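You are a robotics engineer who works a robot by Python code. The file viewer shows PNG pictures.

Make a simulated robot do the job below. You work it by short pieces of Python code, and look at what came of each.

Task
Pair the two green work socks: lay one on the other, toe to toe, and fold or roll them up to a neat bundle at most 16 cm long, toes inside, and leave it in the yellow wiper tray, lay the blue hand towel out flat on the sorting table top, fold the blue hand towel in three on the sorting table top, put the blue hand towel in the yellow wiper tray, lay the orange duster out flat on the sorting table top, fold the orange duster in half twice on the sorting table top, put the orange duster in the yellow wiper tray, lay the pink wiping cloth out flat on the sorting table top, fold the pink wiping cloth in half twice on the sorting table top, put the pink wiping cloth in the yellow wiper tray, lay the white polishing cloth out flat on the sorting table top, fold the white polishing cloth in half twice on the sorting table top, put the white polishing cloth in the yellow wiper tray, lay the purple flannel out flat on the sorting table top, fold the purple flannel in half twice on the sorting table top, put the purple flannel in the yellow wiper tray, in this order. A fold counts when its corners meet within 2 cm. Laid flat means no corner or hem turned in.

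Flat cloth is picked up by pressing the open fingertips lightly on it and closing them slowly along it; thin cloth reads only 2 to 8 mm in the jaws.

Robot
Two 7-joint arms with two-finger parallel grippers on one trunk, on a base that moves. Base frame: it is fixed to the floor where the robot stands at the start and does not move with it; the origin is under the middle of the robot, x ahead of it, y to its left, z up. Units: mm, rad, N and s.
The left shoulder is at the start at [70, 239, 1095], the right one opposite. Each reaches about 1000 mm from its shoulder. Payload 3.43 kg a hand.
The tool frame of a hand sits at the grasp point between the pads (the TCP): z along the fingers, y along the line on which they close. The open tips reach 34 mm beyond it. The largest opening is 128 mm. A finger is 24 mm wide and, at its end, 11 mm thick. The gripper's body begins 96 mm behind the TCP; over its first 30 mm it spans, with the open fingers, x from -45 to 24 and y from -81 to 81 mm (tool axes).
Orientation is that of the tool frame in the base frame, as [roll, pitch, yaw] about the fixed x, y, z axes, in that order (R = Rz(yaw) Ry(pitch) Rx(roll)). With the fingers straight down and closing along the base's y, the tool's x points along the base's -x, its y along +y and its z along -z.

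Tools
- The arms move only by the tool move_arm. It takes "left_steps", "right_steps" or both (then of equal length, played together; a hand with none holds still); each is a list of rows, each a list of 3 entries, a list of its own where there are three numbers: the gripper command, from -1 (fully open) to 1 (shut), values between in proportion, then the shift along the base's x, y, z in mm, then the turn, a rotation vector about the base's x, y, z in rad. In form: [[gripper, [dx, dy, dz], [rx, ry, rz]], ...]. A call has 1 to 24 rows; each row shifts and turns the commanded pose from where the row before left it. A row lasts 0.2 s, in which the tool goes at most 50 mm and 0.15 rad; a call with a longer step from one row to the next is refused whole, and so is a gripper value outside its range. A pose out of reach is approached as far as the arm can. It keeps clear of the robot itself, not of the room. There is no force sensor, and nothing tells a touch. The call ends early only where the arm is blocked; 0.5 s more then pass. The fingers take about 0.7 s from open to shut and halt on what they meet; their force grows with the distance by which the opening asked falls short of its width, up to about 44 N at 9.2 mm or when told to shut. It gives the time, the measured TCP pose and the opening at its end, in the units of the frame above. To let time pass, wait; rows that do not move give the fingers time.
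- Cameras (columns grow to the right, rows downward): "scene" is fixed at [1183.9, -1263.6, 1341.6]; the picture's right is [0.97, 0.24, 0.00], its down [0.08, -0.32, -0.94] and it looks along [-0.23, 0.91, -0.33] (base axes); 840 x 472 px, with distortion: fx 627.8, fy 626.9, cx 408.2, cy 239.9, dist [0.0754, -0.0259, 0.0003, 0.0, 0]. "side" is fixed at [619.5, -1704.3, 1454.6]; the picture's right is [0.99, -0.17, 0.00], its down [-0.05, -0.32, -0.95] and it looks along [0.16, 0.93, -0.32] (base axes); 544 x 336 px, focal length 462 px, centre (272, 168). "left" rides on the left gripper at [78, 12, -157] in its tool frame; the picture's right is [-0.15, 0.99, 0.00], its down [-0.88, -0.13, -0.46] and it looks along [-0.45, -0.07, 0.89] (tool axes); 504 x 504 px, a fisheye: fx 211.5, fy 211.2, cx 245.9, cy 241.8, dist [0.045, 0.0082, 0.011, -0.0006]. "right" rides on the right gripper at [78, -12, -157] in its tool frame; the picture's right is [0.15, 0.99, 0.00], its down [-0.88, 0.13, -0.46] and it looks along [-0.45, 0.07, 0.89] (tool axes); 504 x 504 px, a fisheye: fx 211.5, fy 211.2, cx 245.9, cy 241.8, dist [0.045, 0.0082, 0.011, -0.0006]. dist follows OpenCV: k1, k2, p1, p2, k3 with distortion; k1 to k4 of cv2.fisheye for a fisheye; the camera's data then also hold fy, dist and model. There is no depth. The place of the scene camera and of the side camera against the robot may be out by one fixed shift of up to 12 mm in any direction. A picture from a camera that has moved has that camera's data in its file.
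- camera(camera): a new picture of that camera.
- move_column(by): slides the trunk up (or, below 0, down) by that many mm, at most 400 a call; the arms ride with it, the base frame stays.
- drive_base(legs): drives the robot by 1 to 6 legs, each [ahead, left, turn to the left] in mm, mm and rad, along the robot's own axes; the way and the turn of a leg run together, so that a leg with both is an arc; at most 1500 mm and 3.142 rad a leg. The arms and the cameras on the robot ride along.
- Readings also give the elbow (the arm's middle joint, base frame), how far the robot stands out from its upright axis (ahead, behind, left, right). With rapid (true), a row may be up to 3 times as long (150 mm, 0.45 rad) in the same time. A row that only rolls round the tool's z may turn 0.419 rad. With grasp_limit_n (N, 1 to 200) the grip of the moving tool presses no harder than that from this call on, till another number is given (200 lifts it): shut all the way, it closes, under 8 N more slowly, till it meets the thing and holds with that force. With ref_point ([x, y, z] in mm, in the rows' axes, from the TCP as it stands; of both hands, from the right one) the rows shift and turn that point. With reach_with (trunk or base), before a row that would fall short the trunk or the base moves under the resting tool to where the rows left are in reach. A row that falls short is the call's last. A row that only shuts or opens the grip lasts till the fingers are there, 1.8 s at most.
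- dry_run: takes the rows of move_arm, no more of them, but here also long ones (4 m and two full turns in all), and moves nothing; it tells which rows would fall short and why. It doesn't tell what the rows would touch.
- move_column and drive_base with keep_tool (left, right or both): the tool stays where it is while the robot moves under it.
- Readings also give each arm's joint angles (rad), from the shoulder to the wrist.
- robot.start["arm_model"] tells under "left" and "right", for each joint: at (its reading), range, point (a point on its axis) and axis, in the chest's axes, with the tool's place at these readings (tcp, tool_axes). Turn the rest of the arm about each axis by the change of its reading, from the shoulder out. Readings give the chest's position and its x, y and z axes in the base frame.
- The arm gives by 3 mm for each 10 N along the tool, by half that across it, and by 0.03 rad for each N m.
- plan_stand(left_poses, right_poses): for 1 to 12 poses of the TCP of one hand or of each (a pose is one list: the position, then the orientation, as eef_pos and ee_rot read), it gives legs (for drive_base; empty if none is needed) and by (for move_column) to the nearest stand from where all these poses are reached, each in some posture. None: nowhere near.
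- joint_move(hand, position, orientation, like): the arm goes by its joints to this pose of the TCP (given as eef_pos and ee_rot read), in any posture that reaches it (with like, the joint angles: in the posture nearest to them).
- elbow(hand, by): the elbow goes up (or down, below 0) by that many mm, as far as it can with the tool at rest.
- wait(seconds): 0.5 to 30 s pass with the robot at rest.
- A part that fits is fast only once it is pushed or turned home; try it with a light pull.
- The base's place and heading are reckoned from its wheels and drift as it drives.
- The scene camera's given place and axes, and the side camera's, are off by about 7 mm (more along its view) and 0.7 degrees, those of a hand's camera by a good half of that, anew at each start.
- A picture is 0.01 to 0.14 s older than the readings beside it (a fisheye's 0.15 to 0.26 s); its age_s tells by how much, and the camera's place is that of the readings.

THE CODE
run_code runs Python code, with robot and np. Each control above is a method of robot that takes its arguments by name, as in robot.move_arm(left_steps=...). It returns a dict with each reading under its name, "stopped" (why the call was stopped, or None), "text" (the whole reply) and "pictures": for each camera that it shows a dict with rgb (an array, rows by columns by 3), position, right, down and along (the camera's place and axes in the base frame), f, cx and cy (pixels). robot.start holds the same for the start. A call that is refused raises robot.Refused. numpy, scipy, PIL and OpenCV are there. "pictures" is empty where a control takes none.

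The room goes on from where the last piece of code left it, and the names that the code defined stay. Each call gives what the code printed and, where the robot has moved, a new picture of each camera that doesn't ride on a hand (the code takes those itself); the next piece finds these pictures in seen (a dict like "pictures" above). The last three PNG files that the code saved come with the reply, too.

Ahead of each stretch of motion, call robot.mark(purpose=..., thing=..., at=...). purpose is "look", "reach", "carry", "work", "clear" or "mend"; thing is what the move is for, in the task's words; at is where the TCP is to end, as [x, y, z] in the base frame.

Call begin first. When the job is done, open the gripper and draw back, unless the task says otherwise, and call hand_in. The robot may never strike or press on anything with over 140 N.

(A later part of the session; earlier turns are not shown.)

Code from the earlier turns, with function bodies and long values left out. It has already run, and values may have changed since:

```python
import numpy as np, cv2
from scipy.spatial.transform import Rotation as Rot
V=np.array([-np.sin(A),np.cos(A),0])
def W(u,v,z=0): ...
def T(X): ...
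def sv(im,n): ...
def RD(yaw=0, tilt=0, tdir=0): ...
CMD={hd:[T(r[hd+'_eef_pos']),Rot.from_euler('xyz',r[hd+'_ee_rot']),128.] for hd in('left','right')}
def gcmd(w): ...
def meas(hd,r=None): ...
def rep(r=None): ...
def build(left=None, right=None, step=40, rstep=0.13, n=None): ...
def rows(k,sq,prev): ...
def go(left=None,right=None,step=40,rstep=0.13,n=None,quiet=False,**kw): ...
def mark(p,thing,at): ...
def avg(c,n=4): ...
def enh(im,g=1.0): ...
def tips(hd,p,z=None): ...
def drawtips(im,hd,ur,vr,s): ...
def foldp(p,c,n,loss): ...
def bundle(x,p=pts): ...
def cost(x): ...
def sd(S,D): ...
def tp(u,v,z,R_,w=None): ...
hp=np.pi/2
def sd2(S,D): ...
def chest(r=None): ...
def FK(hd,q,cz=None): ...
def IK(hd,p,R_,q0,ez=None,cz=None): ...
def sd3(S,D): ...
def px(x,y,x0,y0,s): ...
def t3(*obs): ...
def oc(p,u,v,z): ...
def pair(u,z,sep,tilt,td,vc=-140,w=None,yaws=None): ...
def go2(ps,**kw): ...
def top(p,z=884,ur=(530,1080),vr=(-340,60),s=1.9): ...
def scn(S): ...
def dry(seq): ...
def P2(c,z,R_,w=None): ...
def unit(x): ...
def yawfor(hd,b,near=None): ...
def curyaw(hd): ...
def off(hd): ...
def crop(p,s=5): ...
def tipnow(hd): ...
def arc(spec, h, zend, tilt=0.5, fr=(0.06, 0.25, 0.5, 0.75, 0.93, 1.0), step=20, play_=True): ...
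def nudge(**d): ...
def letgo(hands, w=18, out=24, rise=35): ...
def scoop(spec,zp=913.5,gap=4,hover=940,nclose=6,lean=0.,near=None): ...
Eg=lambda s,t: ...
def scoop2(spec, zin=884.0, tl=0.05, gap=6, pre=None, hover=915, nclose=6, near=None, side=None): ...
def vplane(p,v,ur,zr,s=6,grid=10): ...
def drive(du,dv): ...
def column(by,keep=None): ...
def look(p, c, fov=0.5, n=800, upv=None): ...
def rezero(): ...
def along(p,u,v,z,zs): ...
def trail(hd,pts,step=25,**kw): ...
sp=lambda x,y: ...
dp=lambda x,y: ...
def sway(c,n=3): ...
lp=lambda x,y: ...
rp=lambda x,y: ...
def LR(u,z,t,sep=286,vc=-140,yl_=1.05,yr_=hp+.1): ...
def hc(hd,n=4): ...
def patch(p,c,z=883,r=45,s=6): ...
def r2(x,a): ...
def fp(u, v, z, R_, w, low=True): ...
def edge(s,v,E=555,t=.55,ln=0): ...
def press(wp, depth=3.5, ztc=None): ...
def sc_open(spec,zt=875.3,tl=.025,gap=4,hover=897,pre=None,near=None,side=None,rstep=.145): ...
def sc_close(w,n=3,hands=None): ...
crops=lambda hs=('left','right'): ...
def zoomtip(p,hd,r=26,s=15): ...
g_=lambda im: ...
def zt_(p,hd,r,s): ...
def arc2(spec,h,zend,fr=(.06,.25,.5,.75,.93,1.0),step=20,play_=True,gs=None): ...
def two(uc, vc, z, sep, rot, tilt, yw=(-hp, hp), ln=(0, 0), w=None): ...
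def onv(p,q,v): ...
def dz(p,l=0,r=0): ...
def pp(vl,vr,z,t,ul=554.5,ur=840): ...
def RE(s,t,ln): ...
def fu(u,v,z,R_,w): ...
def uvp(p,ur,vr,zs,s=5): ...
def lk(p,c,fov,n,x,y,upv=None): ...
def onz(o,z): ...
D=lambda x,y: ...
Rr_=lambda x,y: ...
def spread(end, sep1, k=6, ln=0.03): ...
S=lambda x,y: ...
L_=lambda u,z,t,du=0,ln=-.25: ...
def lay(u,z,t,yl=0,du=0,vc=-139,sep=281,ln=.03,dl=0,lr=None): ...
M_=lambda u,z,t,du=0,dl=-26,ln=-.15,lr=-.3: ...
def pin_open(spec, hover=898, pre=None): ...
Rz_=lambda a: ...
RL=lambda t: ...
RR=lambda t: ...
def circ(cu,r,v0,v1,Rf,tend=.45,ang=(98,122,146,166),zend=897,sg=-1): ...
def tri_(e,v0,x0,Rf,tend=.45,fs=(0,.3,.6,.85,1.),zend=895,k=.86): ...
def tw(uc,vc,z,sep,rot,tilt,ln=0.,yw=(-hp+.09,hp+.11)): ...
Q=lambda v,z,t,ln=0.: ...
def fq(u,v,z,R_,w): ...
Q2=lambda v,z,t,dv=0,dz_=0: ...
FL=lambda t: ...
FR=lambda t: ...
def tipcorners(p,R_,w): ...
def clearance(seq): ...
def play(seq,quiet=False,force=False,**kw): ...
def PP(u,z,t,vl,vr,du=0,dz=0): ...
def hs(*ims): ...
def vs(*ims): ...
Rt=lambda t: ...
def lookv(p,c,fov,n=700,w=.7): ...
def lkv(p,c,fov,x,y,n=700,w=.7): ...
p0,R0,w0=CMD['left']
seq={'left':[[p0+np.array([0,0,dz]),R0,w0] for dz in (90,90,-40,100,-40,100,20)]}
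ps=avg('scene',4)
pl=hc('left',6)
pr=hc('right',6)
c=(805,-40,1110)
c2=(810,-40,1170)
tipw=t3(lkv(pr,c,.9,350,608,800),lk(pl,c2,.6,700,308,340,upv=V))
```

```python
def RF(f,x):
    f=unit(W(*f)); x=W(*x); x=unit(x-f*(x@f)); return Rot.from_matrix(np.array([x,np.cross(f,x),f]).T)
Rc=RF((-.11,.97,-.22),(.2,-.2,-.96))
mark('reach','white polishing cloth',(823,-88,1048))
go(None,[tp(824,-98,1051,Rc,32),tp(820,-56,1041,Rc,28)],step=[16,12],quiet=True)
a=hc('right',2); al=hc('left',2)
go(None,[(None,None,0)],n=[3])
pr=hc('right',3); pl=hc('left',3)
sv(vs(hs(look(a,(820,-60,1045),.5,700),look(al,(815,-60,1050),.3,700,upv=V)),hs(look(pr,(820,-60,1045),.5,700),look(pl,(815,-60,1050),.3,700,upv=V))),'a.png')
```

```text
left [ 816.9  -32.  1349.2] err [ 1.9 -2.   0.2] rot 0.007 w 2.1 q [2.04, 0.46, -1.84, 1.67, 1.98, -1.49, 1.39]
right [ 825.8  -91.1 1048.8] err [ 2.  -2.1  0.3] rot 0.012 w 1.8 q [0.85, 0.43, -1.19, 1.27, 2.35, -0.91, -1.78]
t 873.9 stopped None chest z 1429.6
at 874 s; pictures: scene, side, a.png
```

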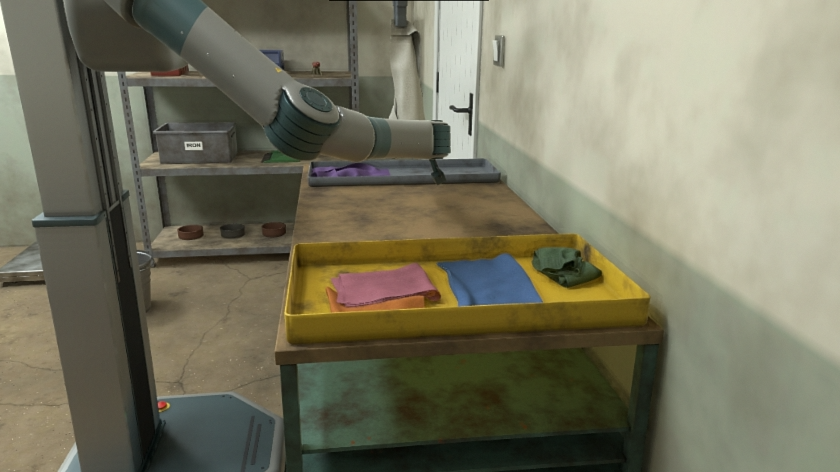

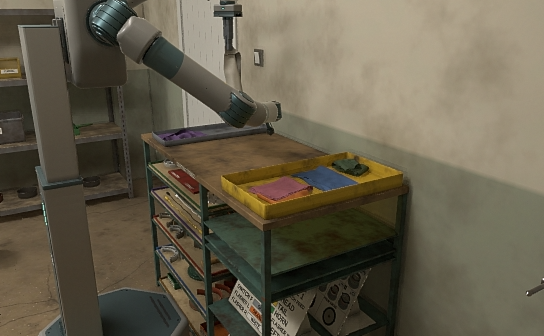

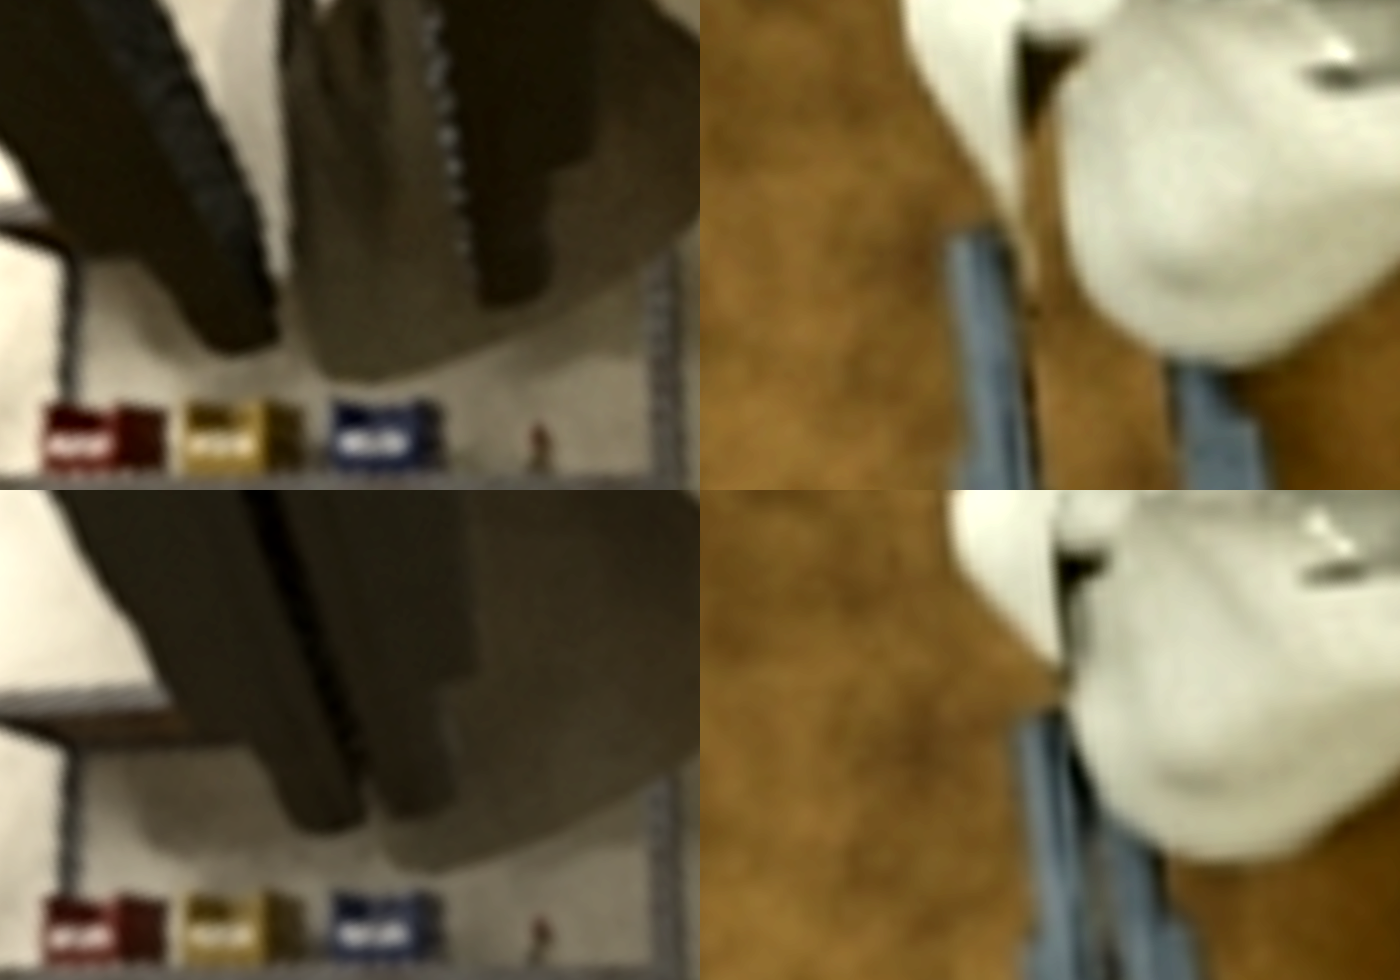

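```python
mark('work','white polishing cloth',(815,-275,1190))
def arcpt(a,s,m): return (m[0],m[1]+s/2*np.sin(a),m[2]+s/2*np.cos(a)),(m[0],m[1]-s/2*np.sin(a),m[2]-s/2*np.cos(a))
L=[];R=[]
for f,a,s in ((.33,.55,283),(.66,1.05,290),(1,1.5,296)):
    l,r=arcpt(a,s,(815,-43-57*f,1178))
    L.append(tp(*l,RD(.24-.5*f))); R.append(tp(*r,RD(1.6,1.35-.35*f,1.6)))
go(L,R,step=22)
ps=avg('scene',4); pd=avg('side',4); pl=hc('left',4); pr=hc('right',4)
c=(815,-100,1090)
sv(hs(lookv(ps,c,.3,800),lookv(pd,c,.25,800)),'a.png'); sv(hs(look(pr,(815,-100,1120),1.3,900),look(pl,(815,-80,1120),1.3,900)),'b.png')
```

```text
left [ 816.1   46.4 1223.1] err [ 1.1 -1.3  0.6] rot 0.004 w 2.1 q [1.86, 0.63, -1.9, 1.8, 1.76, -1.37, 0.86]
right [ 817.  -276.6 1187.1] err [ 1.2 -0.4  1.2] rot 0.006 w 1.8 q [1.23, 0.9, -1.37, 1.71, 2.22, -0.92, -1.14]
t 877.3 stopped None chest z 1429.8
at 878 s; pictures: scene, side, a.png, b.png
```

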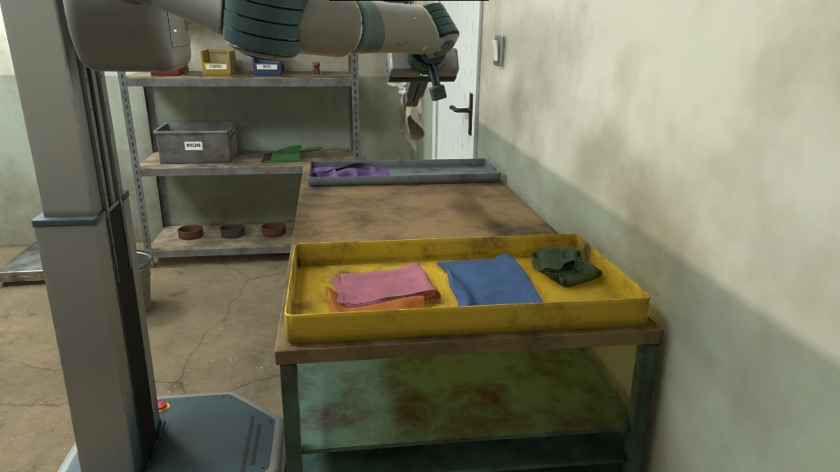

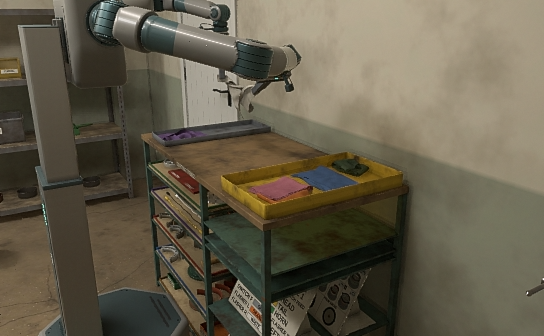

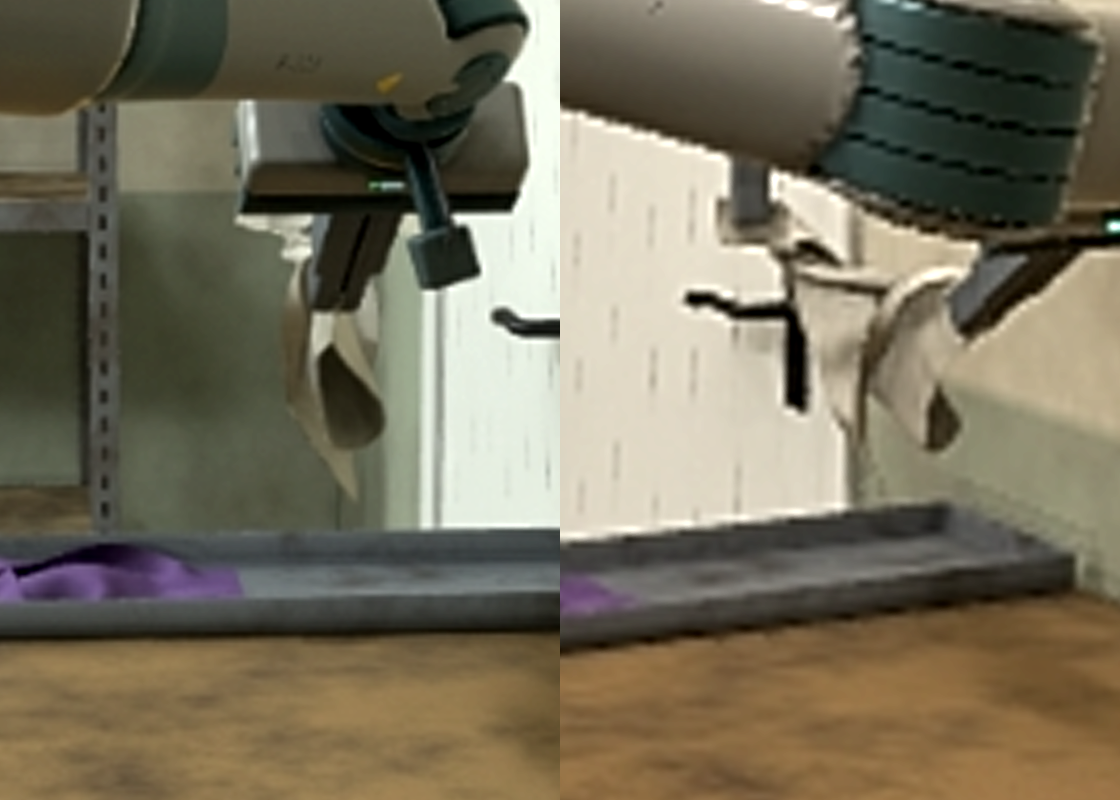

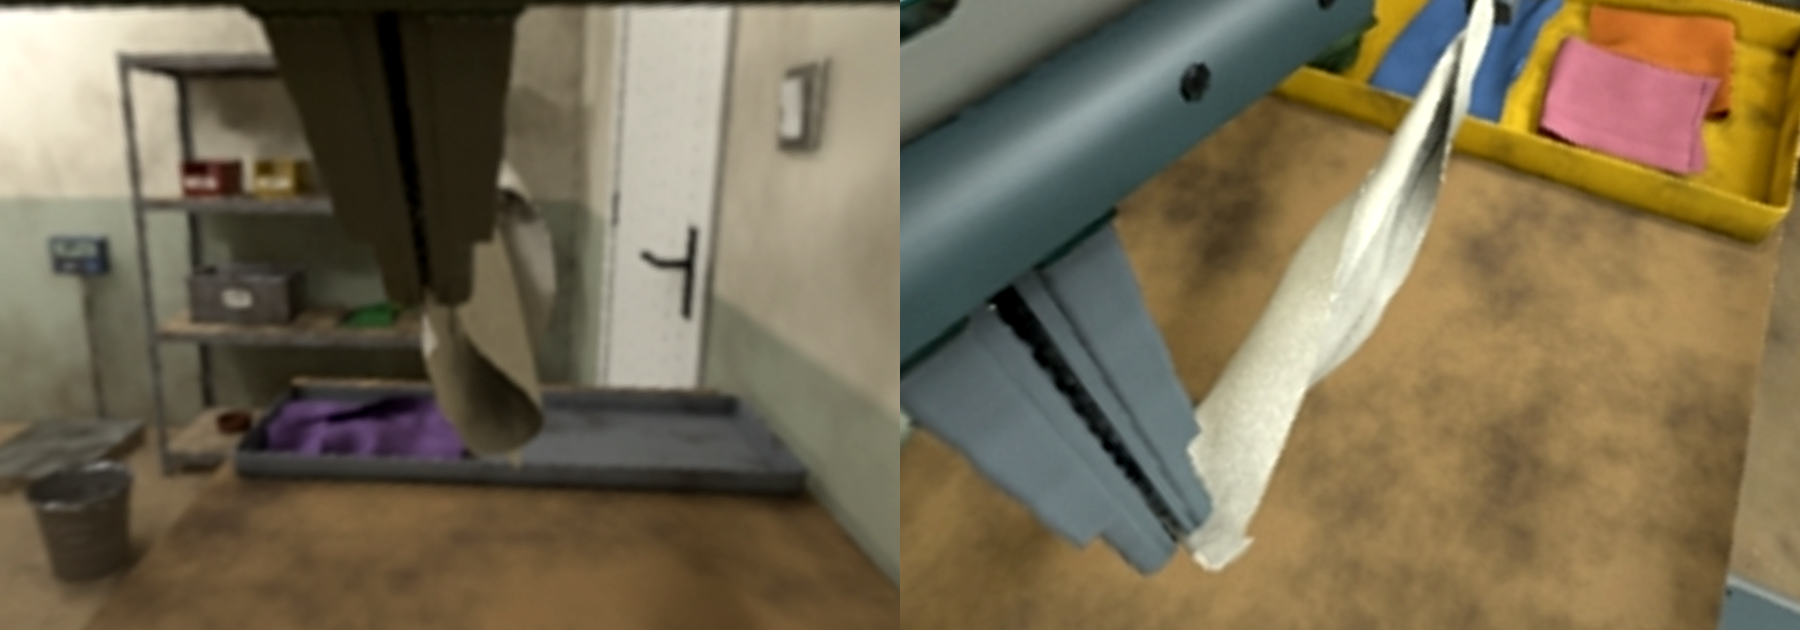

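```python
go([(CMD['left'][0]+np.array([0,17,0]),)],[(CMD['right'][0]+np.array([0,-18,0]),)],step=5)
ps=avg('scene',4); pd=avg('side',6); pl=hc('left',4); pr=hc('right',4)
c=(815,-100,1110)
sv(hs(look(ps,c,.2,900),look(pd,c,.16,900)),'a.png'); sv(hs(look(pr,(815,-100,1120),.9,900),look(pl,(815,-80,1160),1.1,900)),'b.png')
```

```text
left [ 817.    62.3 1222.6] err [ 2.  -2.4  0.1] rot 0.004 w 2.1 q [1.86, 0.67, -1.9, 1.8, 1.75, -1.37, 0.83]
right [ 815.7 -293.1 1188. ] err [-0.1  1.1  2.1] rot 0.005 w 1.8 q [1.22, 0.92, -1.35, 1.7, 2.24, -0.95, -1.17]
t 879.1 stopped None chest z 1429.8
at 880 s; pictures: scene, side, a.png, b.png
```

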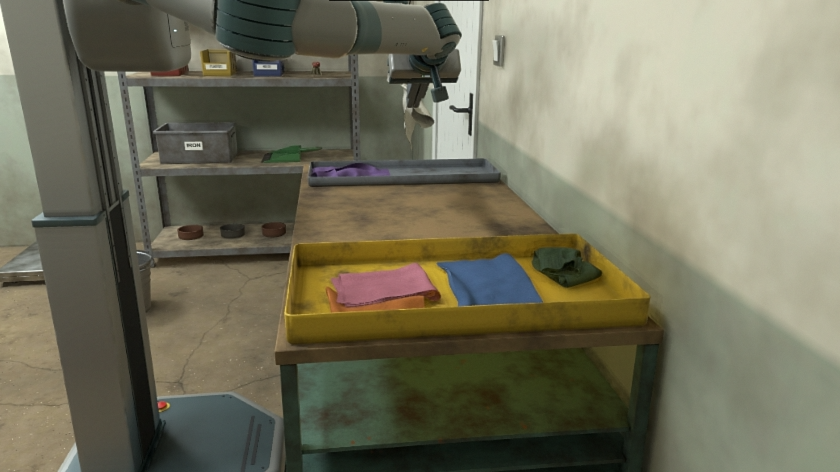

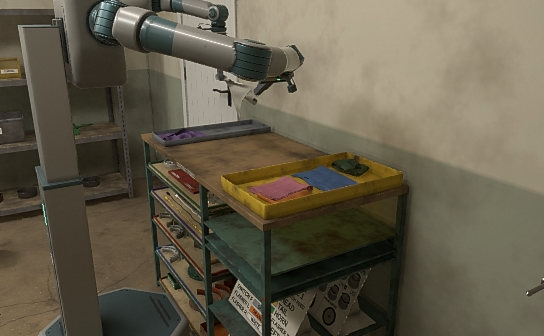

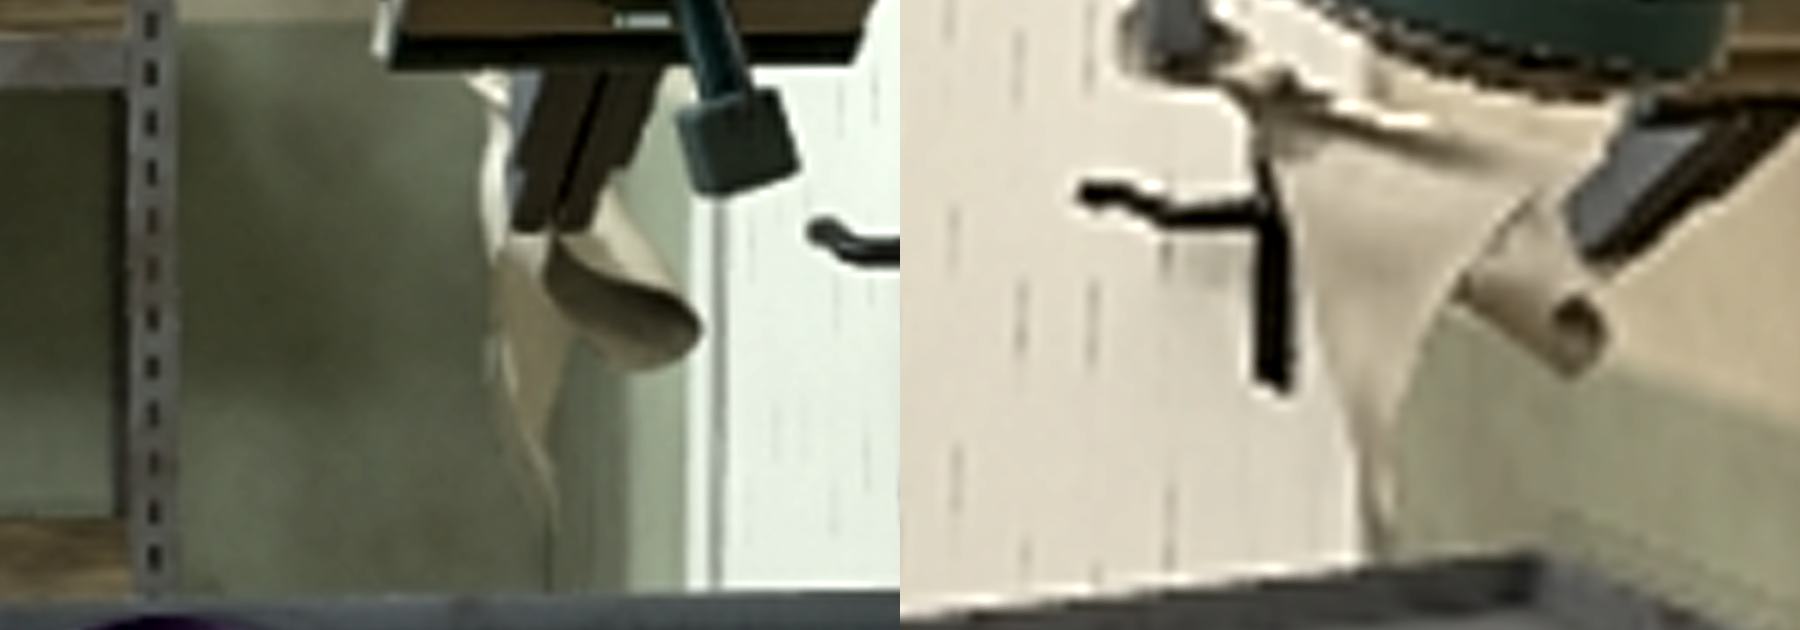

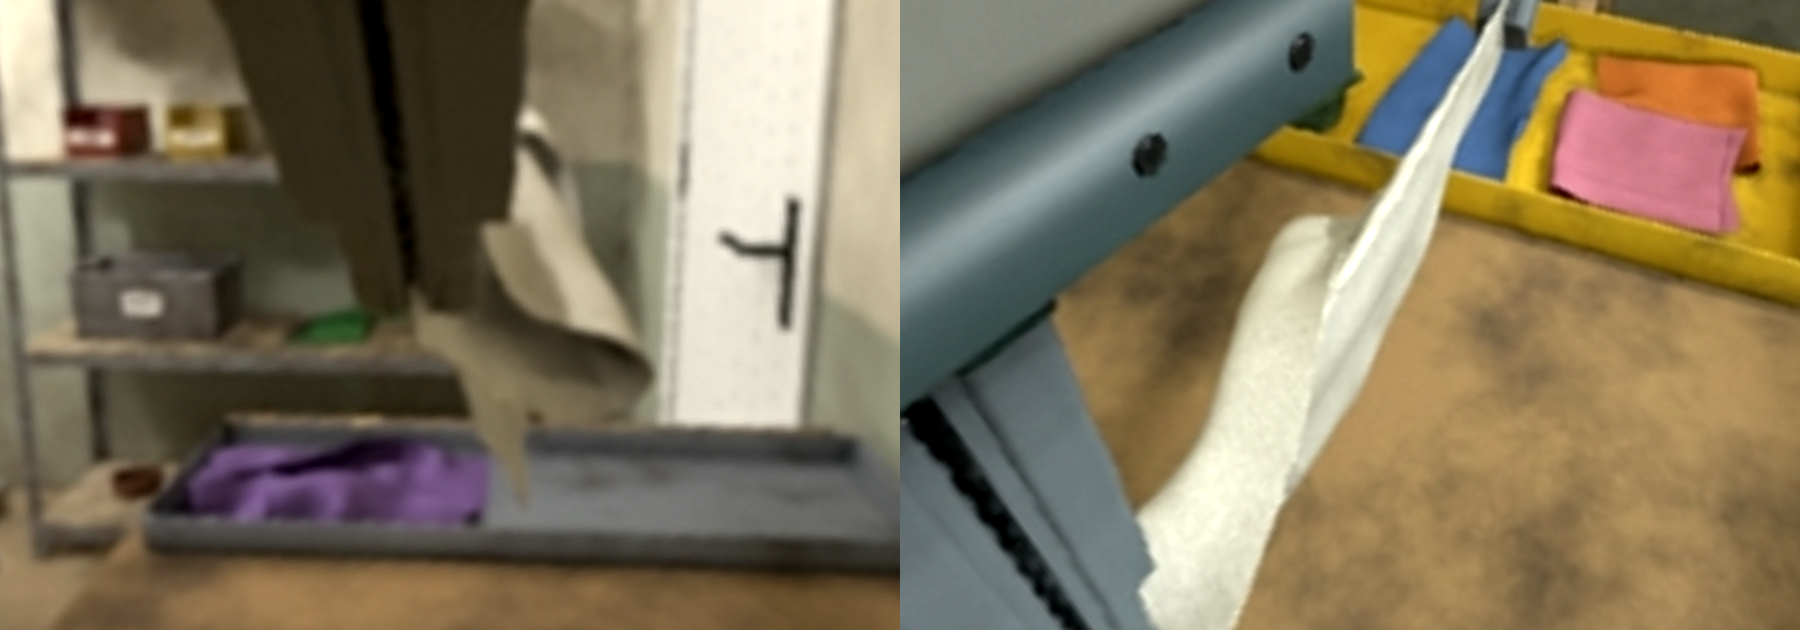

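```python
ps=avg('scene',8); pd=avg('side',8); pl=hc('left',10); pr=hc('right',10)
sv(hs(look(pl,(815,-50,1170),1.3,1100,upv=-V),look(pr,(830,-130,1130),.5,800)),'a.png')
sv(hs(look(pd,(815,-90,1140),.15,1000),look(ps,(825,-150,1130),.11,800)),'b.png')
print(T(pl['position']),T(pr['position']),tipnow('left'),tipnow('right'))
```

```text
[ 742.565743     94.71622763 1380.29600001] [ 834.08613604 -471.39660895 1203.24919164] [ 815.           64.62925802 1188.46910585] [ 815.         -265.62925802 1167.53089415]
at 880 s; pictures: a.png, b.png
```

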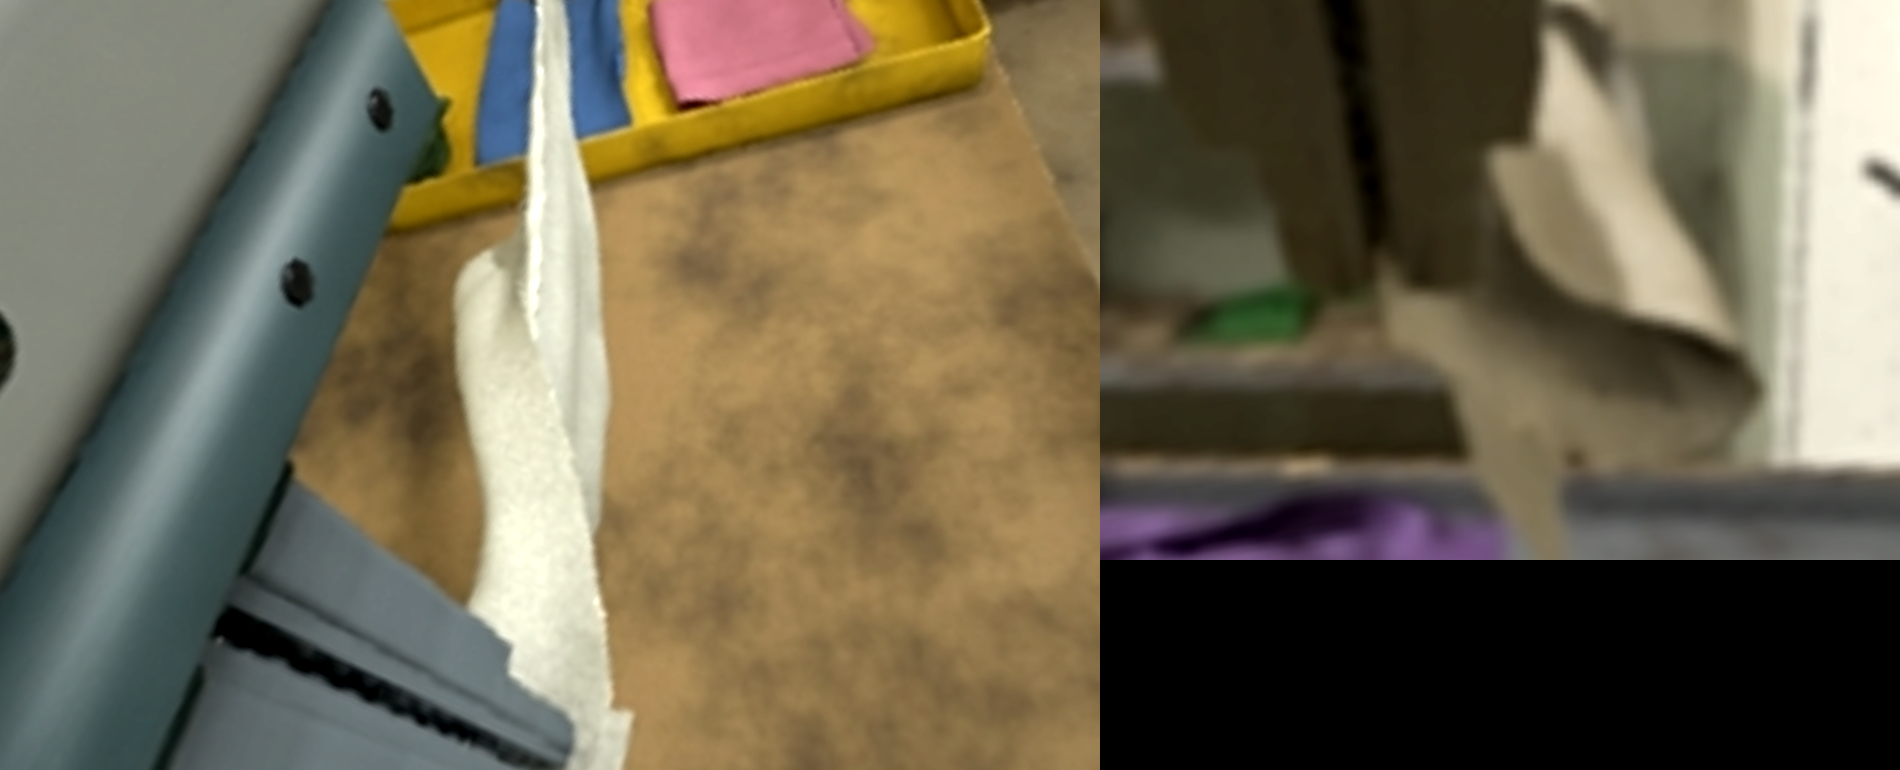

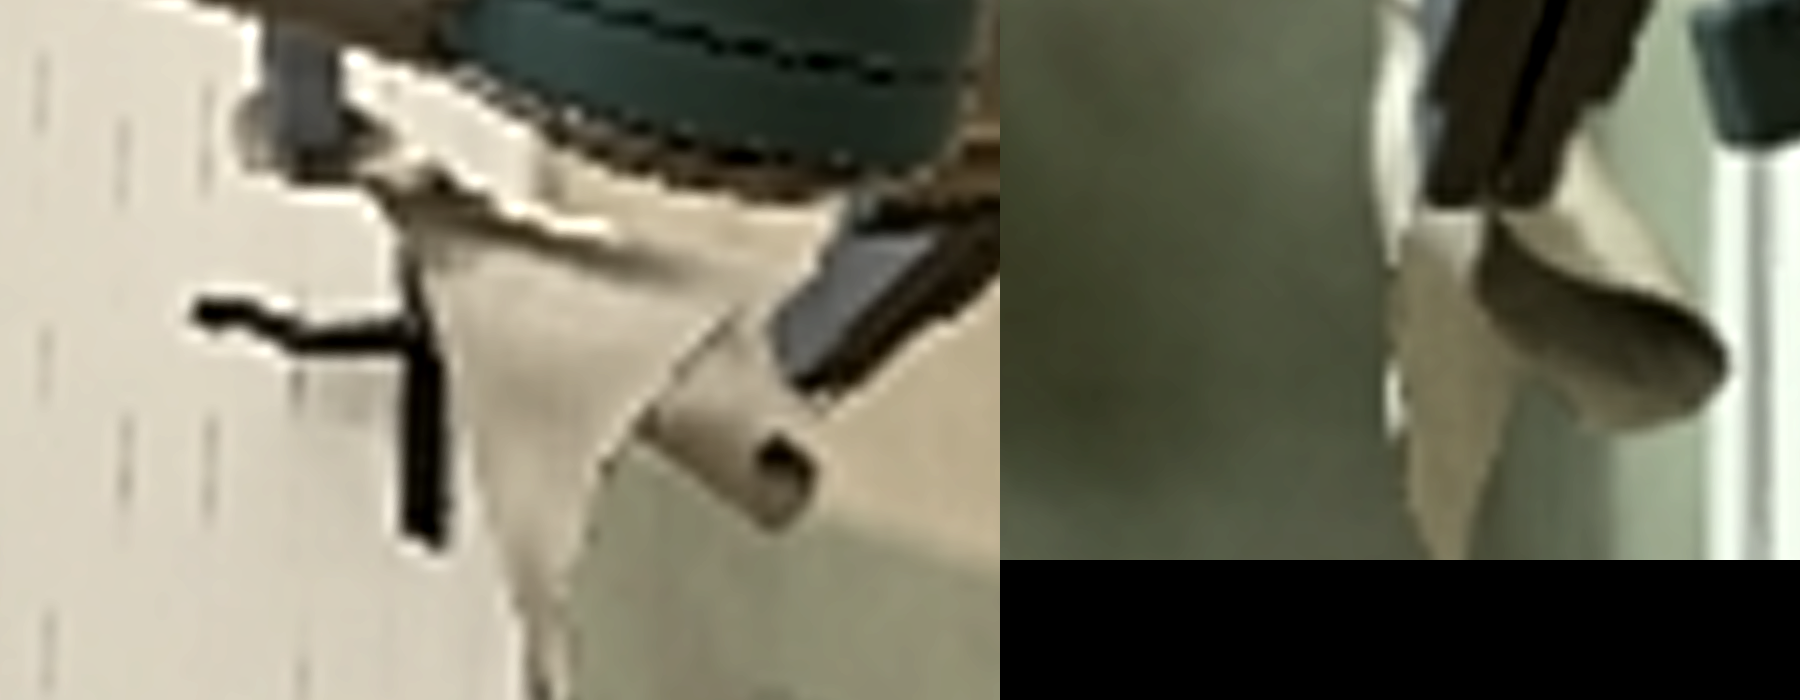

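```python
mark('work','white polishing cloth',(800,-240,1364))
L=[tp(815,30,1140,RD(-.7,.3,-1.6)),tp(813,-20,1090,RD(-1.15,.65,-1.6)),tp(810,-80,1055,RD(-1.5,1.0,-1.6)),tp(806,-140,1040,RD(-1.6,1.25,-1.6))]
R=[tp(812,-275,1220,RD(1.6,.75,1.6)),tp(808,-270,1270,RD(1.6,.45,1.6)),tp(804,-255,1308,RD(1.6,.2,1.6)),tp(800,-240,1330,RD(1.6,0,1.6))]
go(L,R,step=26,rstep=.14,quiet=True)
mark('clear','white polishing cloth',(806,-50,1060))
go([(None,None,50),tp(806,-85,1050,RD(-1.6,1.3,-1.6),70)],None,n=[2,0],step=28)
robot.wait(seconds=1.2)
ps=avg('scene',4); pd=avg('side',4); pl=hc('left',4); pr=hc('right',4)
c=(800,-240,1120)
sv(hs(lookv(ps,c,.36,800),lookv(pd,c,.28,800),lookv(pl,c,1.1,800)),'a.png'); sv(look(pr,(800,-240,1200),.6,700,upv=V),'b.png')
```

```text
left [ 809.1  -53.1 1059.4] err [ 2.1 -0.9  0.3] rot 0.008 w 70.7 q [0.81, 0.72, -1.18, 1.48, 2.41, -0.88, -1.6]
right [ 799.8 -239.6 1365.3] err [-0.2  0.4  1.3] rot 0.009 w 1.8 q [1.95, 0.48, -1.65, 1.7, 1.91, -1.62, -0.39]
t 886.5 stopped None chest z 1430.1
at 889 s; pictures: scene, side, a.png, b.png
```

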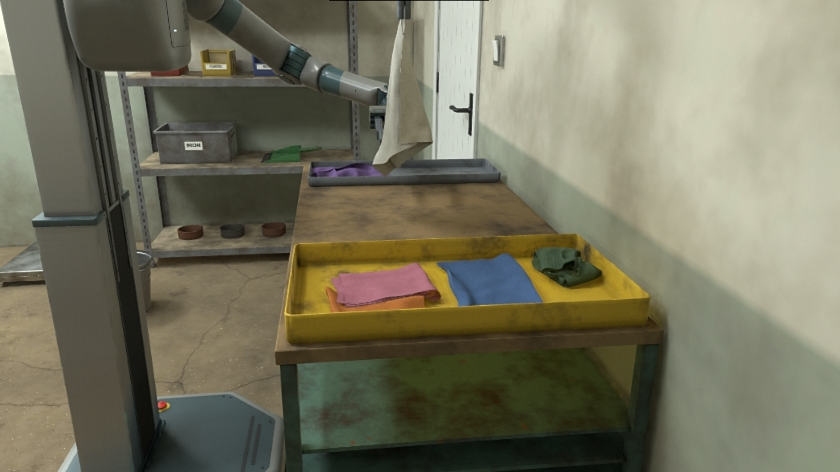

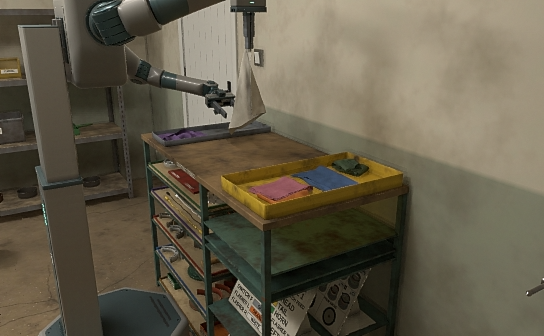

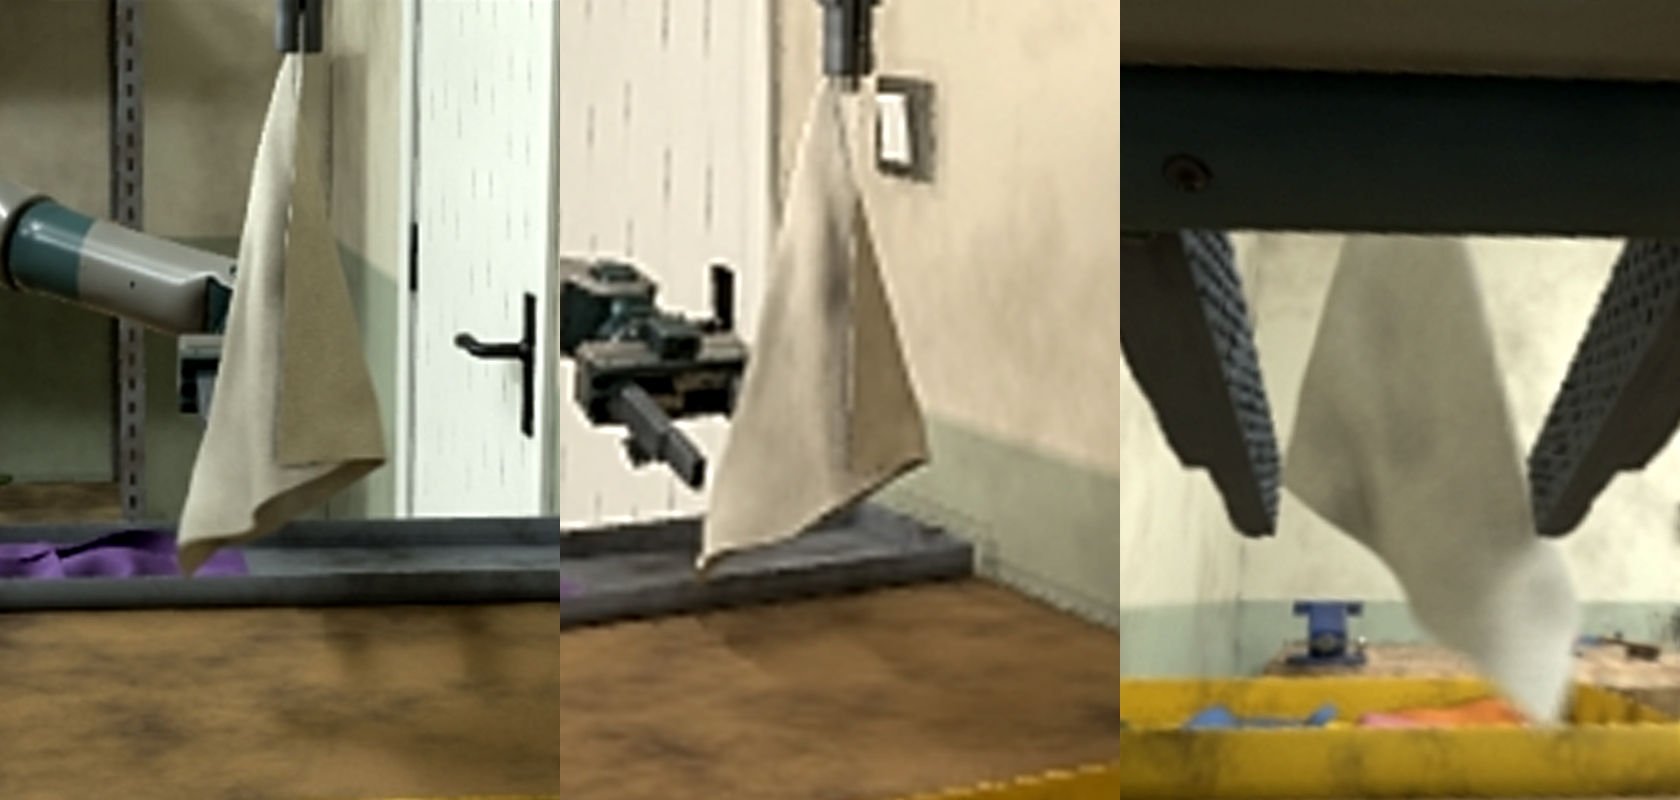

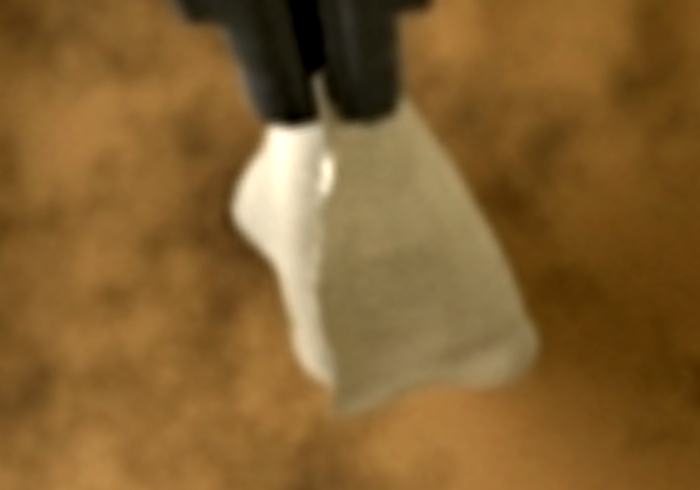

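```python
ps=avg('scene',8); pd=avg('side',8); pr=hc('right',8); pl=hc('left',6)
ct=(800,-240,1200)
X1=lkv(ps,c,.36,283,465,800); X2=lkv(pd,c,.28,288,478,800); X3=lk(pr,ct,.6,700,335,412,upv=V)
print('X',t3(X1,X2),t3(X1,X3),t3(X2,X3))
print('fold end',t3(lkv(ps,c,.36,385,460,800),lkv(pd,c,.28,368,460,800)),t3(lkv(pd,c,.28,368,460,800),lkv(pl,c,1.1,163,488,800)))
print('tip',t3(lkv(ps,c,.36,190,575,800),lkv(pd,c,.28,143,575,800)),t3(lkv(pd,c,.28,143,575,800),lkv(pl,c,1.1,435,722,800)))
print('grip',t3(lkv(ps,c,.36,300,52,800),lkv(pd,c,.28,290,85,800)))
sv(hs(look(ps,(810,-250,1030),.13,900),look(pd,(810,-250,1030),.1,900)),'a.png')
sv(hs(look(pr,(815,-265,1080),.3,900,upv=V),look(pl,(820,-240,1040),.7,900)),'b.png')
```

```text
X (array([ 800.7, -250.4, 1075.5]), [4.6, 4.6]) (array([ 793.7, -276.4, 1085.5]), [4.4, 4.4]) (array([ 788.3, -274.5, 1076.6]), [0.7, 0.7])
fold end (array([ 868. , -235.3, 1076.1]), [2.9, 2.9]) (array([ 858.6, -251.3, 1076.3]), [0.7, 0.7])
tip (array([ 750.4, -139.8,  986.4]), [2.3, 2.3]) (array([ 758. , -124.8,  984.8]), [0.6, 0.6])
grip (array([ 811.6, -235.4, 1327.1]), [8.6, 8.6])
at 891 s; pictures: a.png, b.png
```

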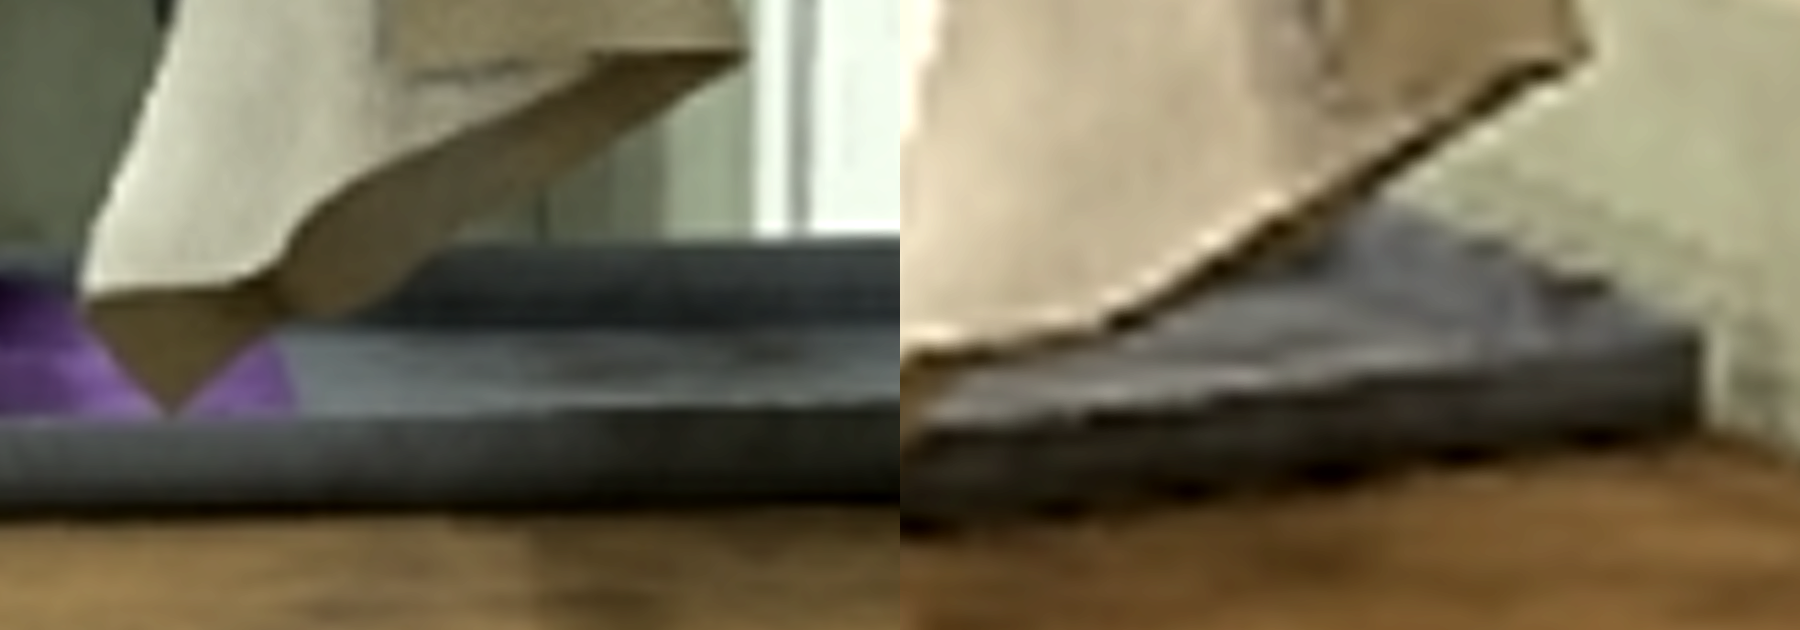

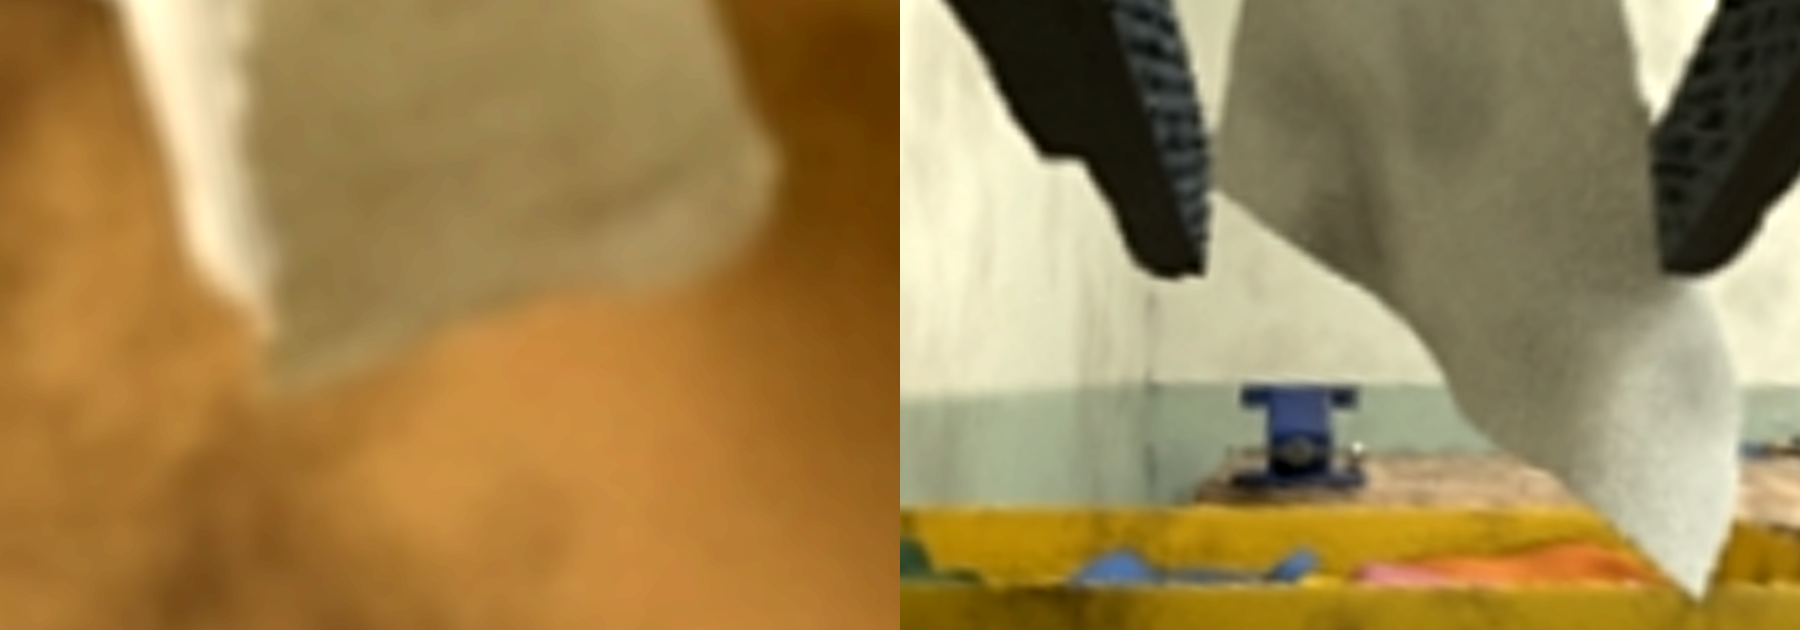

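```python
mark('reach','white polishing cloth',(771,-120,1095))
RL=RD(-hp,1.42,-hp)
go([tp(790,-75,1062,RD(-1.6,1.35,-1.6),56),tp(775,-85,1078,RL,40),tp(771,-155,1089,RL,32)],[tp(800,-240,1330,RD(.8)),tp(800,-240,1330,RD(0)),tp(800,-240,1330,RD(-.32))],rstep=.14,step=20)
robot.wait(seconds=1.0)
ps=avg('scene',6); pd=avg('side',6); pr=hc('right',6); pl=hc('left',8)
c=(785,-220,1085)
sv(vs(hs(look(ps,c,.16,800),look(pd,c,.12,800)),hs(look(pr,c,.35,800,upv=V),look(pl,c,.55,800))),'a.png')
```

```text
left [ 772.3 -122.9 1094. ] err [ 1.3 -1.6 -0.1] rot 0.009 w 31.9 q [0.75, 0.69, -1.16, 1.66, 2.42, -0.68, -1.55]
right [ 800.1 -239.8 1365. ] err [0.1 0.2 1. ] rot 0.011 w 1.8 q [2.11, 0.44, -1.89, 1.7, 2.04, -1.45, 1.45]
t 895.5 stopped None chest z 1430.6
at 897 s; pictures: scene, side, a.png
```

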